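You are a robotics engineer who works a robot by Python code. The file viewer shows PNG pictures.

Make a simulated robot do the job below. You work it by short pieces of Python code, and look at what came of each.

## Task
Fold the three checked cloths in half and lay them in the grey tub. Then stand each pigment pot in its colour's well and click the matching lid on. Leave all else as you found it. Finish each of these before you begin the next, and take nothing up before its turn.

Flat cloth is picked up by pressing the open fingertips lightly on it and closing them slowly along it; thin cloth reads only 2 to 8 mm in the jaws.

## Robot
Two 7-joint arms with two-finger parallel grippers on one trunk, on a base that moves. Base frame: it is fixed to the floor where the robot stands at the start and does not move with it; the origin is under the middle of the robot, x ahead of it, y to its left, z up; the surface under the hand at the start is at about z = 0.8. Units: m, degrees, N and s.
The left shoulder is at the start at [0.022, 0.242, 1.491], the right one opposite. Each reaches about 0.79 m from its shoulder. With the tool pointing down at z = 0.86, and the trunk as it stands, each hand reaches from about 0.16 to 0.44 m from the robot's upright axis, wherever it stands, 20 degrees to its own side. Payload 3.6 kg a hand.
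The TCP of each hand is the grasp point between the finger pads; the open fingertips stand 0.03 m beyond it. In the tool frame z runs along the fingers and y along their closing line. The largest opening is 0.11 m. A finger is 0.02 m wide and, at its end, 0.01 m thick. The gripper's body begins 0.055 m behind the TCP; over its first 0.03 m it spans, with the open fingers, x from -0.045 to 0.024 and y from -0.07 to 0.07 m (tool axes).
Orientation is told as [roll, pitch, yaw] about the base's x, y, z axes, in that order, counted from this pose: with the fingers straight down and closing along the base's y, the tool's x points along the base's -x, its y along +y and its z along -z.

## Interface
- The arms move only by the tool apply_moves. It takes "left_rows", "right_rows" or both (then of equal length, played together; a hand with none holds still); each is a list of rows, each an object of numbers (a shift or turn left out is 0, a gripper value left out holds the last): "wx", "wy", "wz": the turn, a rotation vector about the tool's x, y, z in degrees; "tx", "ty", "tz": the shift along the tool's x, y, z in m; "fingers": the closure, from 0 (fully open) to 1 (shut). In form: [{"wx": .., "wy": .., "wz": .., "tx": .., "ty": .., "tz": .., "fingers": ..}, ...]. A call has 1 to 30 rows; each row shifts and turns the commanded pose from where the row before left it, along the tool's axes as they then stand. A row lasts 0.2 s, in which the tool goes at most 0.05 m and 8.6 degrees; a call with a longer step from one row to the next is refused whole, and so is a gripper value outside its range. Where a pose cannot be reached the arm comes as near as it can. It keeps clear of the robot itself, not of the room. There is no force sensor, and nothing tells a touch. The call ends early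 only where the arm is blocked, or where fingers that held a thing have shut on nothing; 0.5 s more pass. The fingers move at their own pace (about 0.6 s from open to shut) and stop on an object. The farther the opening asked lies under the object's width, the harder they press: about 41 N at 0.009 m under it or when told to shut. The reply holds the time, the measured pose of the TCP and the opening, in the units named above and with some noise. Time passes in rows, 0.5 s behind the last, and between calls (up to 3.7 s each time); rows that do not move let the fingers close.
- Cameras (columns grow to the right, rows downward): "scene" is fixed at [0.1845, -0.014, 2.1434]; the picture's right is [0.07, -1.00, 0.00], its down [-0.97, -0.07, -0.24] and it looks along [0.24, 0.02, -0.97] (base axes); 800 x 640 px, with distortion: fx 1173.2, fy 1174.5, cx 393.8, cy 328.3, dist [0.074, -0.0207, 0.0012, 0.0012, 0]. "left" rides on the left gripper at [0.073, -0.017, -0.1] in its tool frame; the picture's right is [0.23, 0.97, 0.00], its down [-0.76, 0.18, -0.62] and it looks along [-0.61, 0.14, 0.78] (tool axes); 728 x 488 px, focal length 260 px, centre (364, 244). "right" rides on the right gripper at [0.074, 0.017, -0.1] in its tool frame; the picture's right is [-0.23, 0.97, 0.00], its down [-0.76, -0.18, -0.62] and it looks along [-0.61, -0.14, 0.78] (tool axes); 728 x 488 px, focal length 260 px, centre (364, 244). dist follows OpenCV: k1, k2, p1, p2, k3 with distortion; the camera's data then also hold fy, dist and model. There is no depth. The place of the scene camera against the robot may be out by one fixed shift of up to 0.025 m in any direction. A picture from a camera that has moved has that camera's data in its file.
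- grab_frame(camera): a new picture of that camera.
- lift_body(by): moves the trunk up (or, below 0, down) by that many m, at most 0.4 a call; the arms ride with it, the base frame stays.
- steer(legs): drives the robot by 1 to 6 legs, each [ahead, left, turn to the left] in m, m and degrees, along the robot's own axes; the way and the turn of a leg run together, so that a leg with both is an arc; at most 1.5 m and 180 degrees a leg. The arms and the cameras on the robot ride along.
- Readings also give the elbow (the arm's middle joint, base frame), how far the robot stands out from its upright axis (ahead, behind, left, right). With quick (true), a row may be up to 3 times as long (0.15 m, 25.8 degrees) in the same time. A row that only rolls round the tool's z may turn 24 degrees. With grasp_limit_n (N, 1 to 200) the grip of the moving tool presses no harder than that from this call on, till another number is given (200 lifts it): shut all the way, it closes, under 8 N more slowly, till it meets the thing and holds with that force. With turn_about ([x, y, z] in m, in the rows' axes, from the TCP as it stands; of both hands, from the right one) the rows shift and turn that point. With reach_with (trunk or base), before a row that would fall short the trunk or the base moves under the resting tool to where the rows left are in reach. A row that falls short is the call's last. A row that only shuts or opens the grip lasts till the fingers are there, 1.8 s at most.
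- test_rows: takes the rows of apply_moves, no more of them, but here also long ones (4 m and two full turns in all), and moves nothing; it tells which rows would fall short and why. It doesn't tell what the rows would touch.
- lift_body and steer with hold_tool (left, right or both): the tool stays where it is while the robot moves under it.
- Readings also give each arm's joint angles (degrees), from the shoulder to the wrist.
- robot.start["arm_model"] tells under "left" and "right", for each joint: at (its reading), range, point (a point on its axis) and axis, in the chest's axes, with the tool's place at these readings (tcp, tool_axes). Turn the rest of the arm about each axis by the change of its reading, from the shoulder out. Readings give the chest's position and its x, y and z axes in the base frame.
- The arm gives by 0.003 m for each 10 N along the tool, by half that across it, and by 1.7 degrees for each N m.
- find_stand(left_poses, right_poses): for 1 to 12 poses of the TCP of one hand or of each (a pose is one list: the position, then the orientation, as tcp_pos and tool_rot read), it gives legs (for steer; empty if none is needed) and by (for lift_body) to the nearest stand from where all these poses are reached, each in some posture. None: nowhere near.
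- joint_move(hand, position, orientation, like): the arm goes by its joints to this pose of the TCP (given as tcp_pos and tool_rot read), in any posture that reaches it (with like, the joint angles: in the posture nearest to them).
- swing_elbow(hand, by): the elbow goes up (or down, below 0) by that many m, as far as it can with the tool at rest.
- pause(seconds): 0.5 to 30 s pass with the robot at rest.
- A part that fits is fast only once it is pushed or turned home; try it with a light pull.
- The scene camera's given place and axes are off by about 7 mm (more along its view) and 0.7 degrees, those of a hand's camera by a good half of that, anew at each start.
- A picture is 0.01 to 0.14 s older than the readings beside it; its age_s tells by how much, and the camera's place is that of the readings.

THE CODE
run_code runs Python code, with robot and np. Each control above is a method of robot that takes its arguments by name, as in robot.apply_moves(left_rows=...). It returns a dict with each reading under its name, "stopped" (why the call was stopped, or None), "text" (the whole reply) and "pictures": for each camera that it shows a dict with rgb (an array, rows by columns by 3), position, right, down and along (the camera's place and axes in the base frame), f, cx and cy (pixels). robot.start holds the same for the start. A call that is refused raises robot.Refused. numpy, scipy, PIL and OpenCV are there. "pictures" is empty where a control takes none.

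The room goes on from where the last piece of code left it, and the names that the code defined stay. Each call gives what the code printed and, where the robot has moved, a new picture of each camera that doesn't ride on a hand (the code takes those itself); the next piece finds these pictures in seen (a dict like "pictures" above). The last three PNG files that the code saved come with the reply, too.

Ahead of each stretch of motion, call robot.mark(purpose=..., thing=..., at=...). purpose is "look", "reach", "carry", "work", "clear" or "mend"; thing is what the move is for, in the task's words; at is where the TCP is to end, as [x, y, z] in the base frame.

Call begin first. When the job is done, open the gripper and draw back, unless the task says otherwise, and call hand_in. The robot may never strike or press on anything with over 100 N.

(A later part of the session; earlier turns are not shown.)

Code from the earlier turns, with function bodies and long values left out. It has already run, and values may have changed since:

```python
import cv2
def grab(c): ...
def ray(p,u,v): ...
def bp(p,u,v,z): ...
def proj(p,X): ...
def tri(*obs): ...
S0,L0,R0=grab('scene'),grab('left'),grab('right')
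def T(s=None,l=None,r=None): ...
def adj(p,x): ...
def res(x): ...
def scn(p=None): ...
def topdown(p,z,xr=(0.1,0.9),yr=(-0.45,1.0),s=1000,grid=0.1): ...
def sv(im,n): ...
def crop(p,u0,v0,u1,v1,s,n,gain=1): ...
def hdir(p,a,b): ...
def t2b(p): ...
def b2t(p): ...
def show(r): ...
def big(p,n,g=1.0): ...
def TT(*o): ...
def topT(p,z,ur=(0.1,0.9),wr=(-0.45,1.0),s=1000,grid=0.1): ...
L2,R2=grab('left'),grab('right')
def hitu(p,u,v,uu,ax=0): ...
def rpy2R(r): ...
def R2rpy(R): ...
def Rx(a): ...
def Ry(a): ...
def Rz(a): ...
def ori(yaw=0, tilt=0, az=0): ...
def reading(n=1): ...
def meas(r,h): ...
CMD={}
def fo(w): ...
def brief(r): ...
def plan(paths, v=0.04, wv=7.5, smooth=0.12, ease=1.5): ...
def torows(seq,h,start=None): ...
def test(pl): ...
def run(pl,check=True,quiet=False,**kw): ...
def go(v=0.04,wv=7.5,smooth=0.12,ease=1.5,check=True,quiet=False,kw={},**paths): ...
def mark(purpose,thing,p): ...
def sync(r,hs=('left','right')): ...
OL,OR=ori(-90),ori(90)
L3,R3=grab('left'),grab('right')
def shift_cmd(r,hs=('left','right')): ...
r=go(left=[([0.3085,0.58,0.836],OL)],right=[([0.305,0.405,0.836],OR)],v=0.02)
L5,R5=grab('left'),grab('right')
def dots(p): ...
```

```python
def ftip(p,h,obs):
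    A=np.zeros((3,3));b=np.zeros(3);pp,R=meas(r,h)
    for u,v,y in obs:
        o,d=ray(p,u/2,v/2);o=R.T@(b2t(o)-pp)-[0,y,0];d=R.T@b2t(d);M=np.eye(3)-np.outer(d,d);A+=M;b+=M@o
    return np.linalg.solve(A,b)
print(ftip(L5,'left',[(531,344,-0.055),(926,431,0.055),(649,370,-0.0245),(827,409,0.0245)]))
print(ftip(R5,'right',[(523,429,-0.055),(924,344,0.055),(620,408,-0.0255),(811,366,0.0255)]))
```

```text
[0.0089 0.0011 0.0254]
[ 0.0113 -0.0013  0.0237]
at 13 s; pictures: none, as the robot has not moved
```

```python
r=go(left=[([0.3075,0.58,0.8275],OL)],right=[([0.3045,0.405,0.826],OR)],v=0.005,ease=0.5)
L6,R6=grab('left'),grab('right')
for A,B in[(L5,L6),(R5,R6)]:
    a,b=dots(A),dots(B);Pa=np.array([bp(A,*q,0.803) for q in a]);zs=[]
    for q in b:
        d=np.linalg.norm(a-q,axis=1);i=d.argmin()
        if d[i]<20:
            o,da=ray(A,*a[i]);_,db=ray(B,*q);ha=o[2]-0.803
            ra,rb=np.linalg.norm(da[:2])/-da[2],np.linalg.norm(db[:2])/-db[2]
            if ra>0.5: zs.append(ha*(1-ra/rb))
    print('seen drop',np.median(zs),A['position'][2]-B['position'][2])
big(L6,'a',1.2);big(R6,'b',1.1)
```

```text
left p [0.3088 0.5798 0.8324] err mm [ 1.3 -0.2  4.9] rot err 0.1 w 0.0490 elb [0.12  0.79  1.085] q [18.3, 34.7, -55.3, 101.6, 63.0, -99.1, -8.3]
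right p [0.3045 0.4051 0.83  ] err mm [0.  0.1 4. ] rot err 0.4 w 0.0490 elb [0.105 0.195 1.039] q [12.1, -4.8, -46.0, 82.0, 147.2, 112.1, 99.9]
t 14.0 base [0.0007 0.3912] hd 0.3 chest [0.0119 0.39   1.3408] pitch 2.5 out [0.37, 0.29, 0.48, 0.3]
seen drop 0.002381708722075833 0.0026999999999999247
seen drop 0.006118226257105436 0.006099999999999994
at 14 s; pictures: scene, a.png, b.png
```

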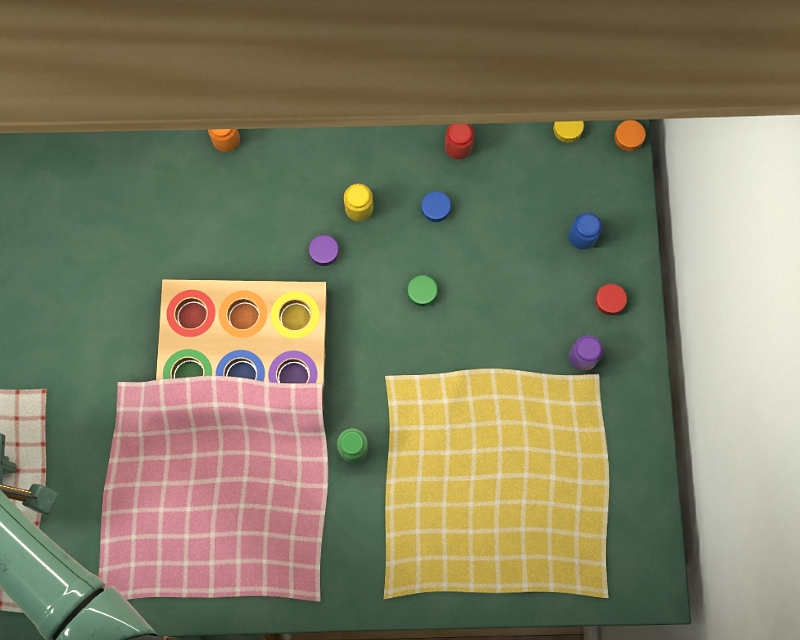

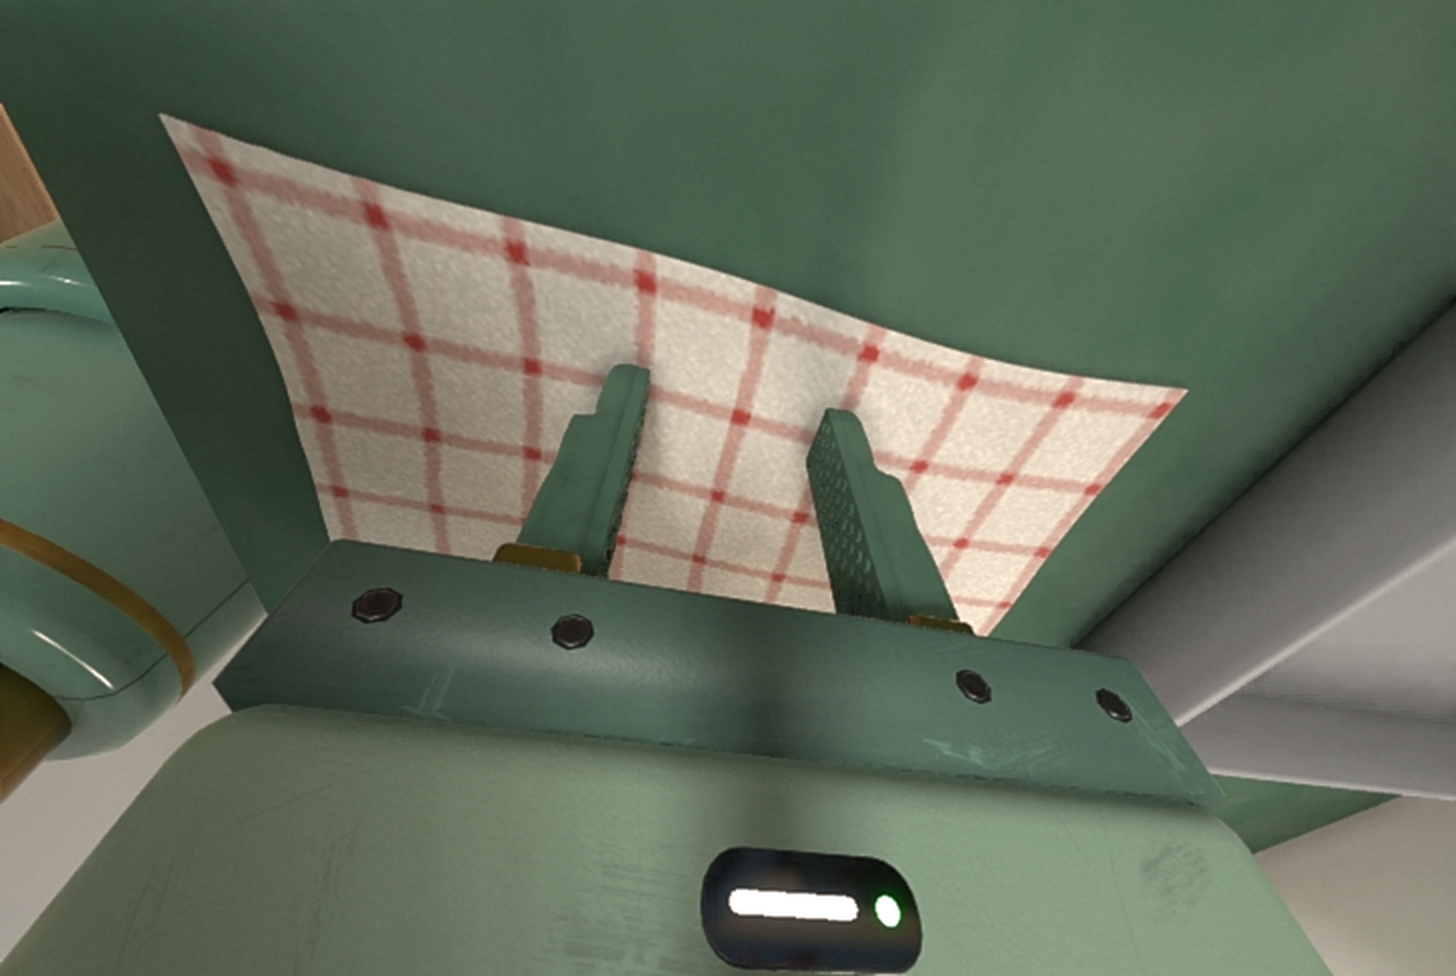

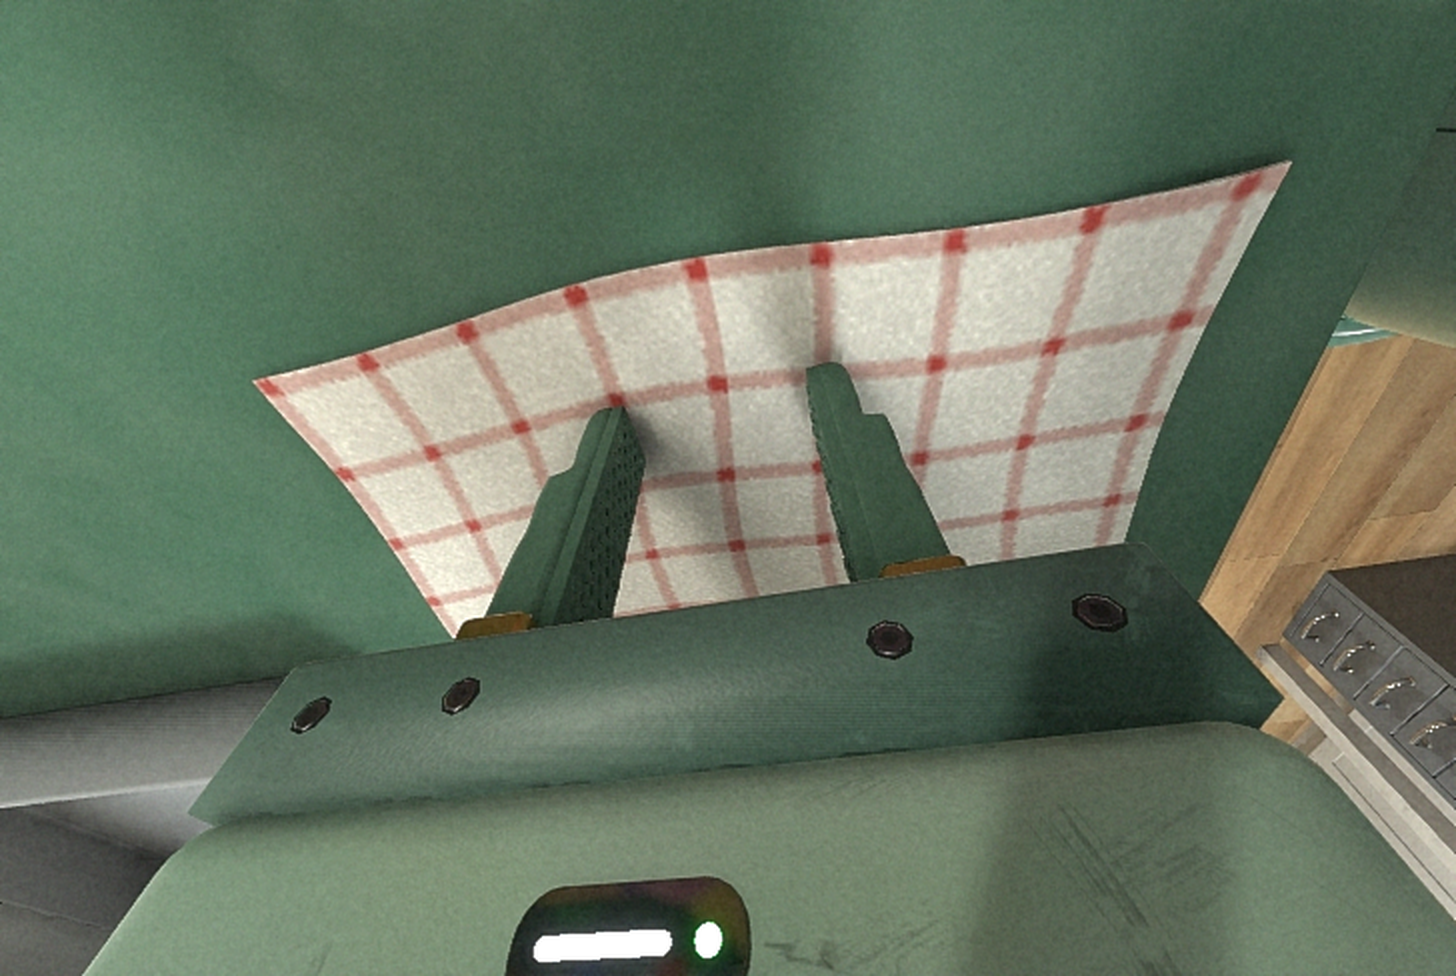

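```python
def pinch(hs,dz={},w0=0.05,step=0.006,**kw):
    ws=list(np.arange(w0-step,0.0125,-step))+[0.0,0.0,0.0];pl={}
    for h in hs:
        p,R=CMD[h];pl[h]=[(p+[0,0,dz.get(h,0)],R,fo(w)) for w in ws]
    return run(pl,check=False,**kw)
mark('work','white checked cloth',[0.305,0.58,0.83])
r=pinch(['left','right'],{'left':0.002,'right':0.0012})
L7,R7=grab('left'),grab('right');big(L7,'a',1.2);big(R7,'b',1.1)
```

```text
left p [0.3078 0.5791 0.8324] err mm [ 0.3 -0.9  2.9] rot err 0.2 w 0.0020 elb [0.12  0.79  1.084] q [18.1, 34.7, -55.3, 101.8, 62.9, -99.2, -7.9]
right p [0.3041 0.4055 0.8302] err mm [-0.4  0.5  3. ] rot err 0.3 w 0.0024 elb [0.104 0.196 1.038] q [12.0, -4.8, -46.1, 82.2, 147.0, 112.2, 99.7]
t 19.4 base [0.0007 0.3912] hd 0.3 chest [0.0121 0.3902 1.3406] pitch 2.5 out [0.37, 0.29, 0.48, 0.3]
at 19 s; pictures: scene, a.png, b.png
```

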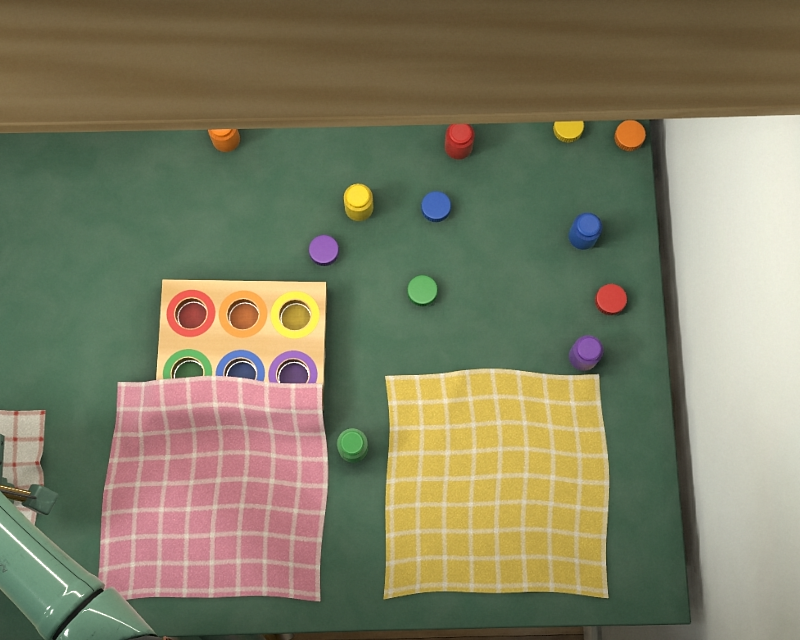

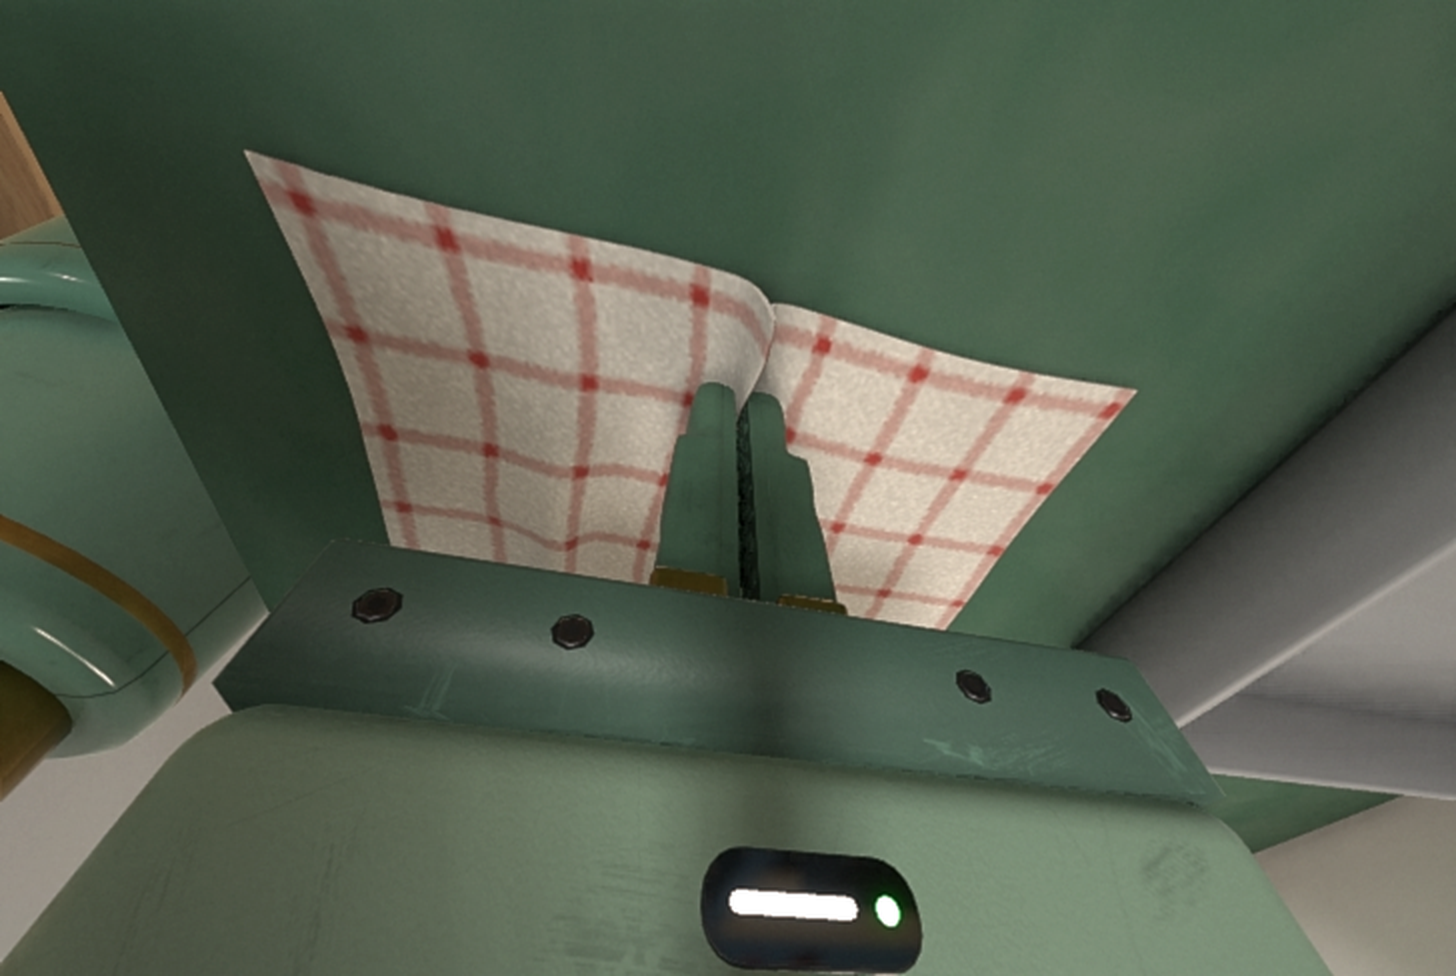

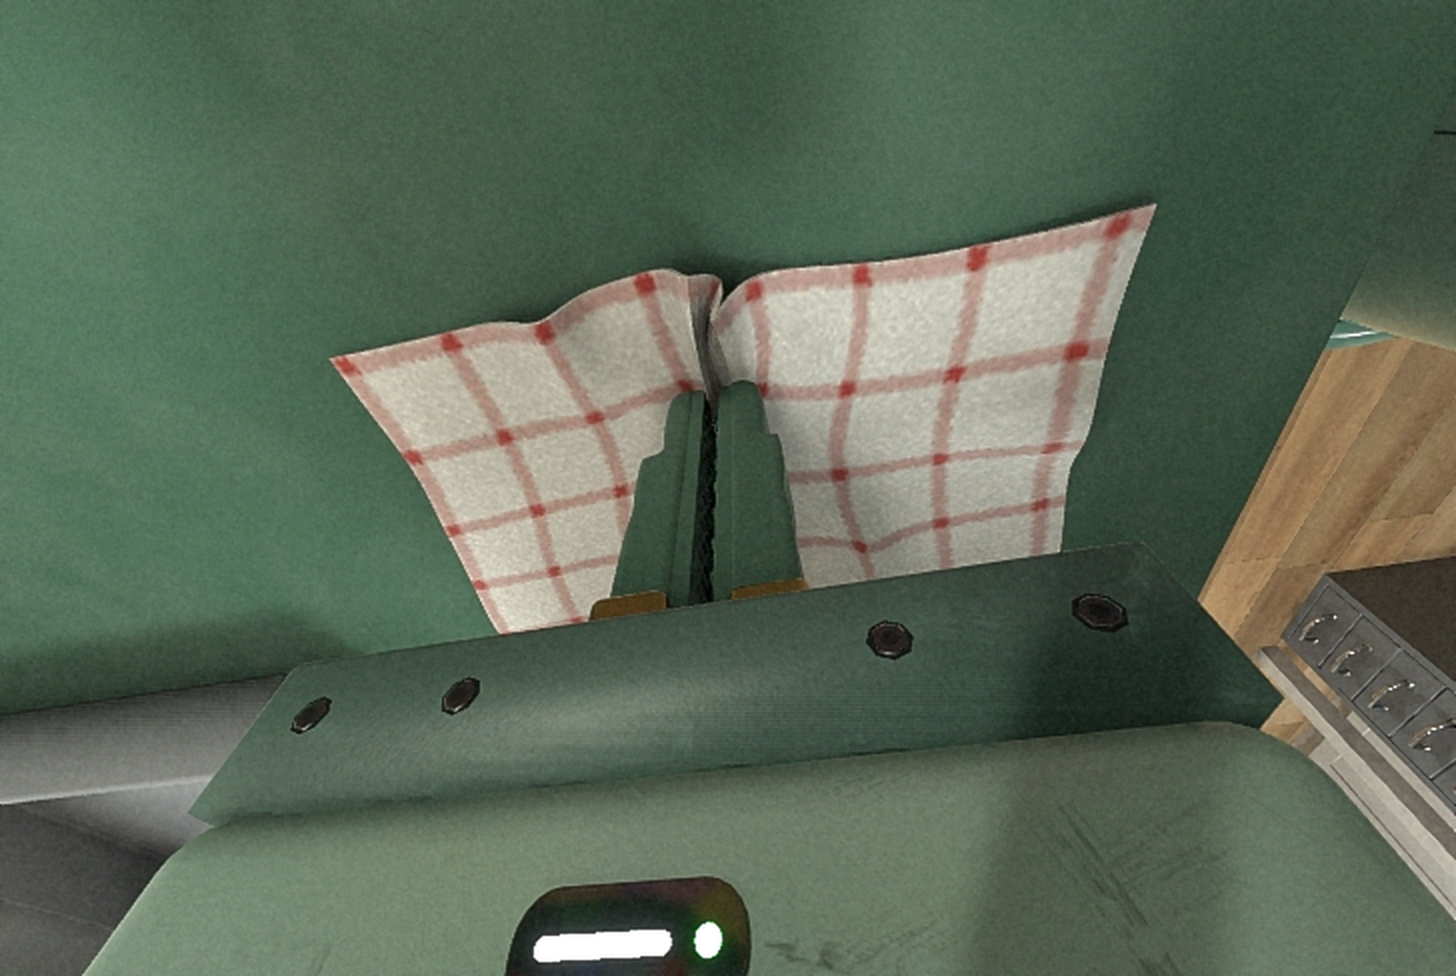

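```python
r=go(left=[([0.3075,0.581,0.86],OL),([0.26,0.581,0.965],OL)],right=[([0.3045,0.404,0.858],OR),([0.26,0.404,0.963],OR)],v=0.02)
L8,R8=grab('left'),grab('right');big(L8,'a',1.2);big(R8,'b',1.1)
```

```text
left p [0.2593 0.5799 0.9645] err mm [-0.7 -1.1 -0.5] rot err 0.4 w 0.0020 elb [0.129 0.837 1.123] q [22.8, 45.4, -55.5, 132.4, 85.9, -124.7, 20.8]
right p [0.2609 0.4048 0.9632] err mm [0.9 0.8 0.2] rot err 0.4 w 0.0024 elb [0.159 0.152 1.052] q [23.4, 4.2, -61.7, 111.1, 136.4, 155.3, 93.9]
t 21.6 base [0.0007 0.3912] hd 0.3 chest [0.0135 0.3902 1.34  ] pitch 2.6 out [0.32, 0.29, 0.52, 0.31]
at 22 s; pictures: scene, a.png, b.png
```

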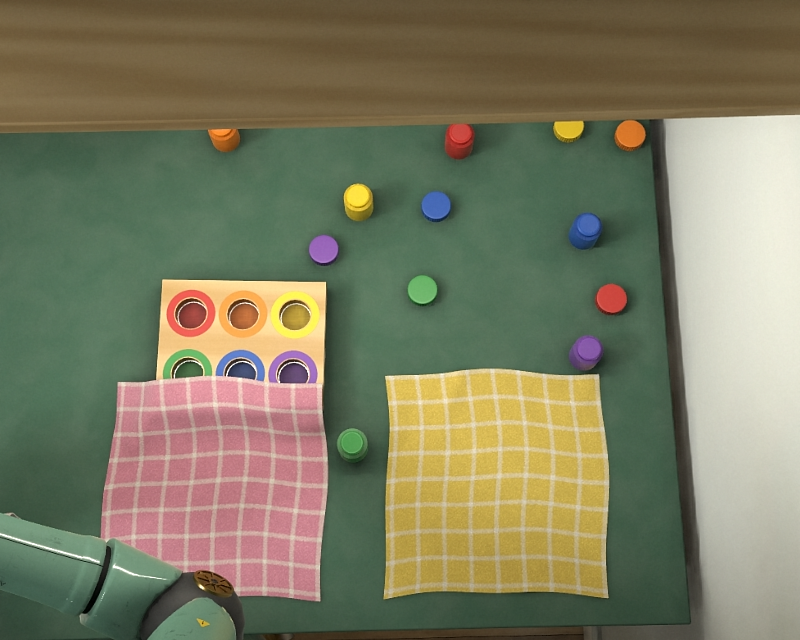

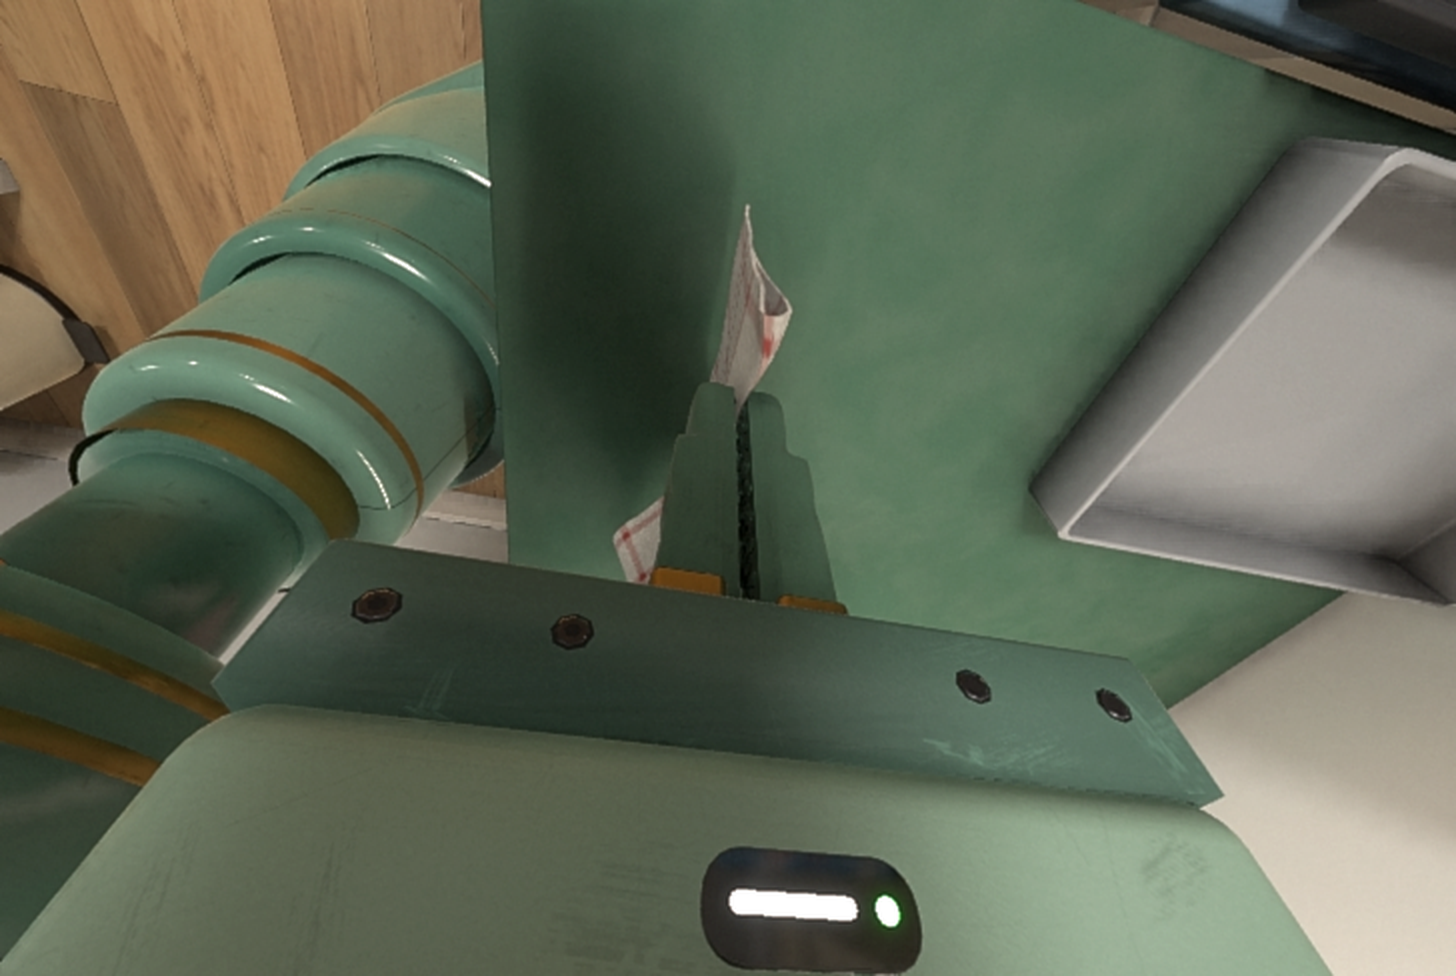

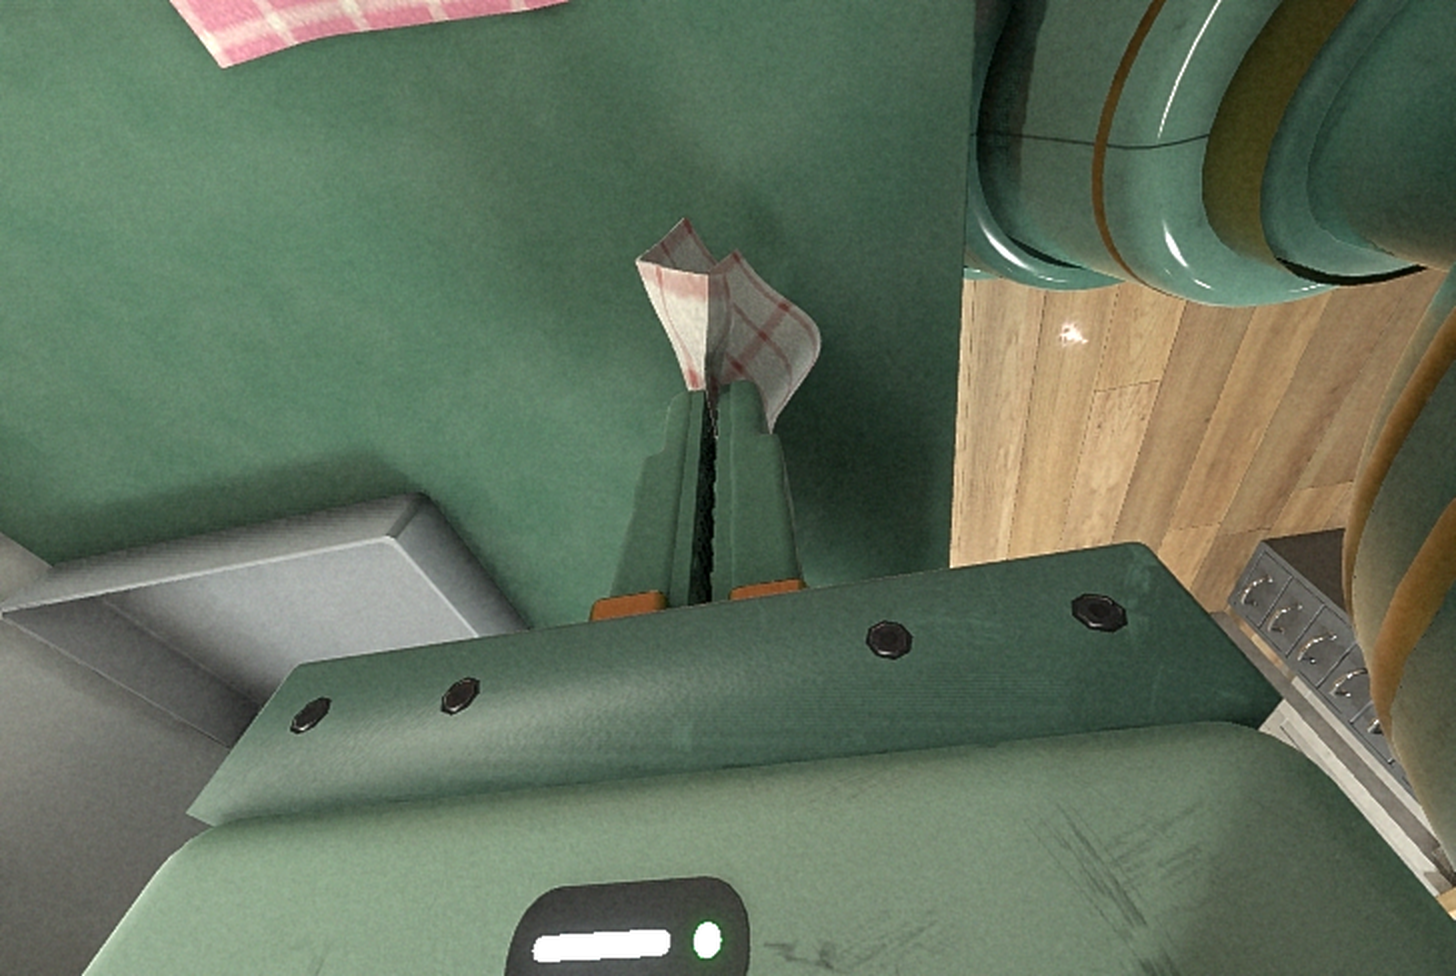

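```python
def lay(wl,wr,u0,zl=0.8324,zr=0.830,du=0.135):
    pts=[(u0+0.018,0.108),(u0+0.075,0.062),(u0+du-0.015,0.016),(u0+du,0.006)]
    return go(left=[([u,wl,zl+h],OL) for u,h in pts],right=[([u,wr,zr+h],OR) for u,h in pts],v=0.018)
r=lay(0.581,0.404,0.26)
L9,R9=grab('left'),grab('right');big(L9,'a',1.2);big(R9,'b',1.1)
```

```text
left p [0.3945 0.5795 0.838 ] err mm [-0.5 -1.5 -0.4] rot err 0.5 w 0.0020 elb [0.174 0.758 1.089] q [28.7, 27.8, -53.1, 85.6, 68.1, -98.9, -17.3]
right p [0.3948 0.4047 0.8361] err mm [-0.2  0.7  0.1] rot err 0.5 w 0.0024 elb [0.175 0.222 1.069] q [26.0, -10.0, -40.0, 63.0, 154.6, 105.6, 96.6]
t 25.9 base [0.0007 0.3912] hd 0.3 chest [0.0134 0.3901 1.3399] pitch 2.6 out [0.46, 0.29, 0.44, 0.3]
at 26 s; pictures: scene, a.png, b.png
```

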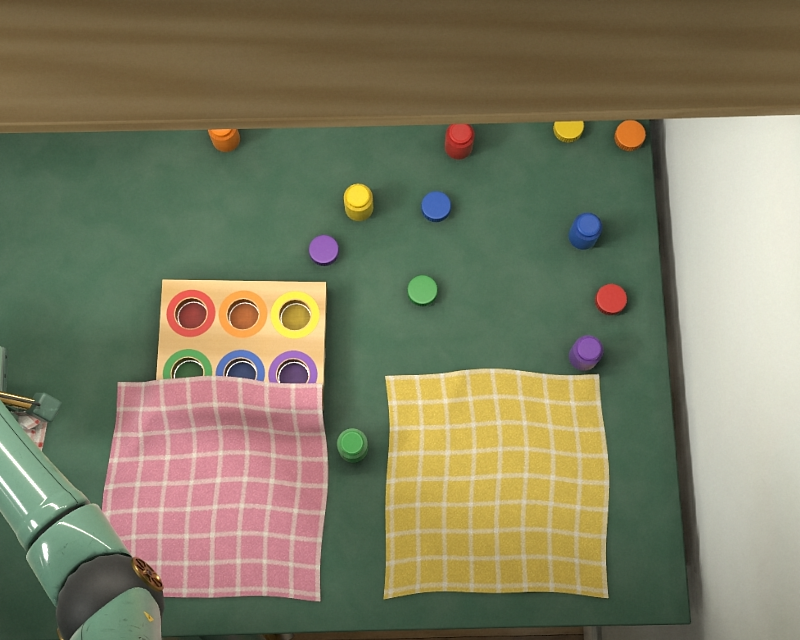

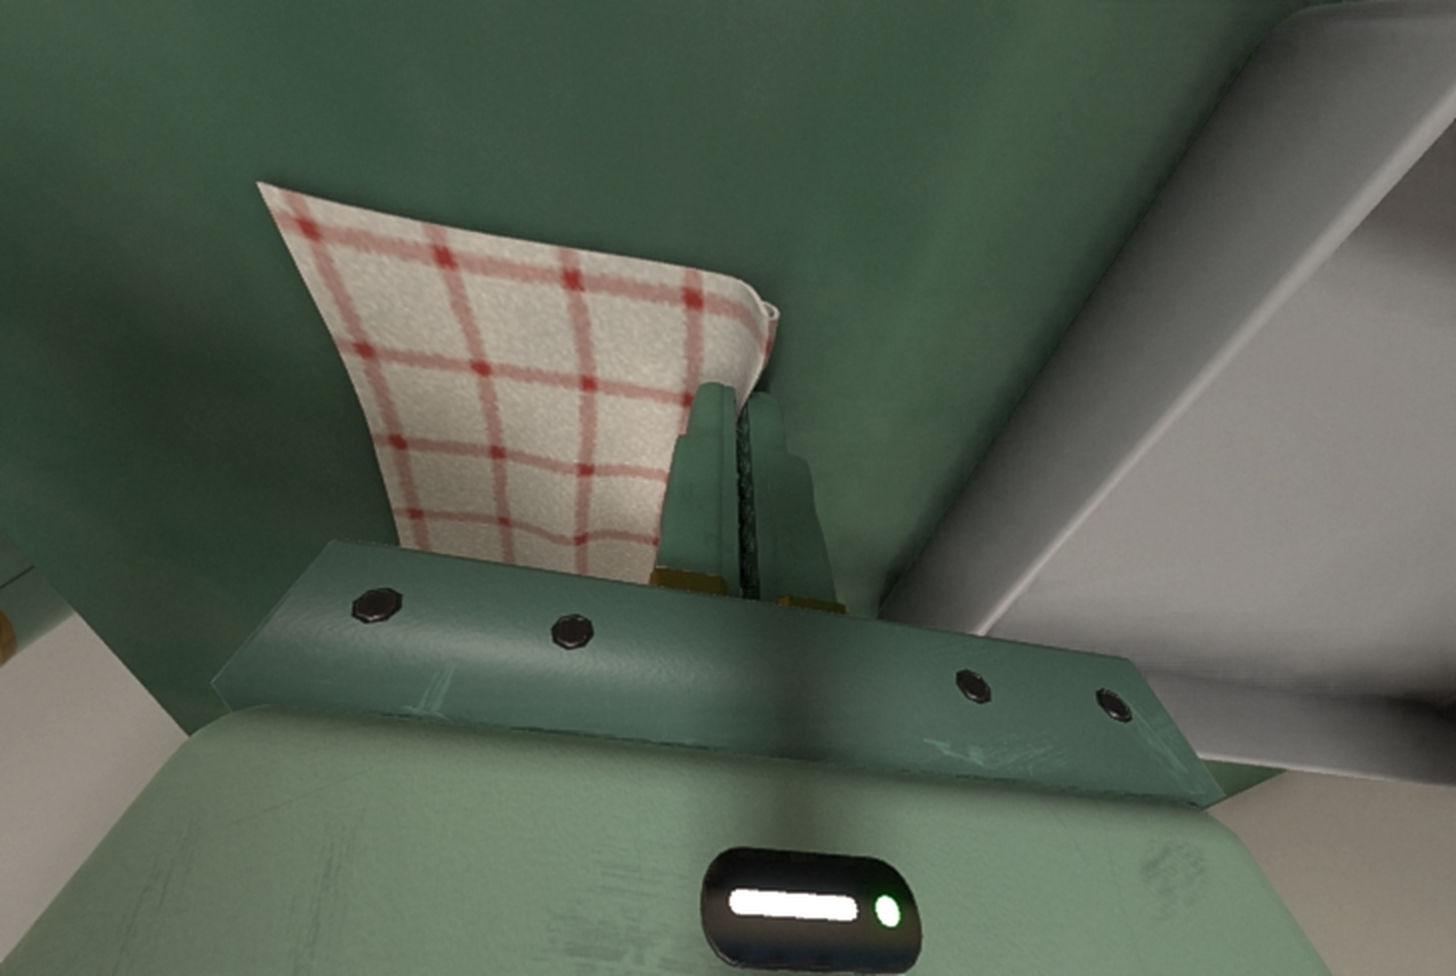

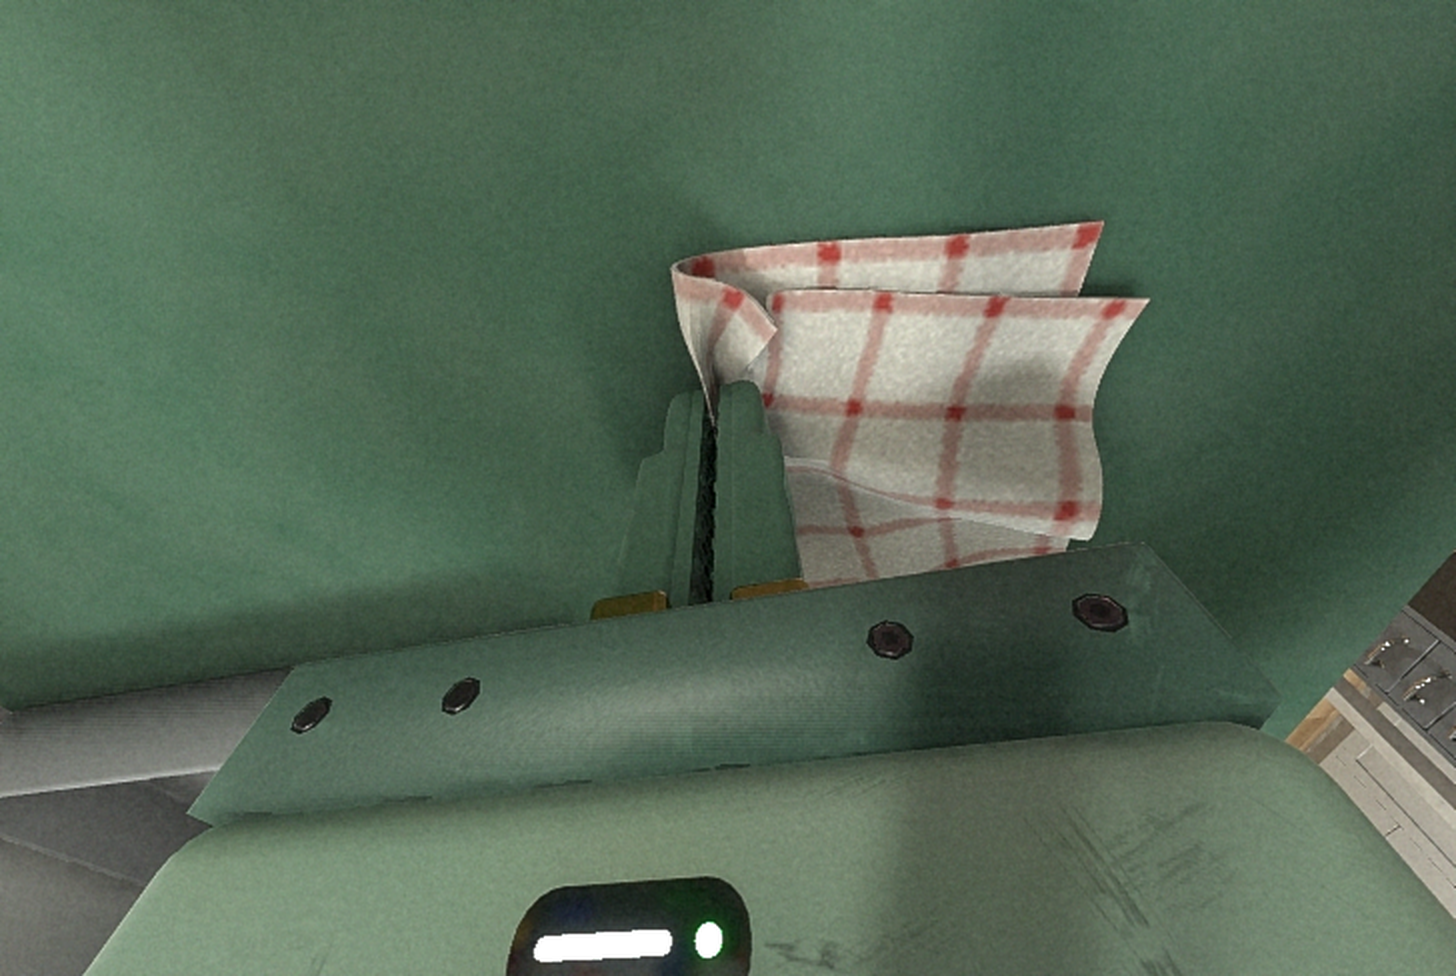

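```python
def release(wl,wr,u,ztop=0.96,uu=0.32):
    zl,zr=CMD['left'][0][2],CMD['right'][0][2]
    go(left=[([u+0.006,wl,zl+0.002],OL,fo(0.03))],right=[([u+0.006,wr,zr+0.002],OR,fo(0.03))],v=0.003,ease=0.5,quiet=True,check=False)
    return go(left=[([u+0.008,wl,0.875],OL,fo(0.05)),([uu,wl,ztop],OL)],right=[([u+0.008,wr,0.875],OR,fo(0.05)),([uu,wr,ztop],OR)],v=0.035)
mark('clear','white checked cloth',[0.32,0.58,0.96])
r=release(0.581,0.404,0.395)
L10,R10=grab('left'),grab('right');big(L10,'a',1.2);big(R10,'b',1.1)
sv(np.hstack([topT(L10,0.804,ur=(0.15,0.5),wr=(0.3,0.7),s=2000,grid=0.05),topT(R10,0.804,ur=(0.15,0.5),wr=(0.3,0.7),s=2000,grid=0.05)]),'c')
```

```text
left p [0.3194 0.5812 0.959 ] err mm [-0.6  0.2 -1. ] rot err 0.2 w 0.0500 elb [0.156 0.819 1.122] q [28.3, 40.9, -53.2, 120.7, 88.2, -123.6, 13.0]
right p [0.3217 0.4036 0.9598] err mm [ 1.7 -0.4 -0.2] rot err 0.2 w 0.0503 elb [0.168 0.175 1.058] q [24.7, -0.6, -52.0, 100.7, 136.2, 150.8, 85.4]
t 28.5 base [0.0007 0.3912] hd 0.3 chest [0.0138 0.3903 1.3412] pitch 2.6 out [0.38, 0.29, 0.5, 0.31]
at 28 s; pictures: scene, a.png, b.png, c.png
```

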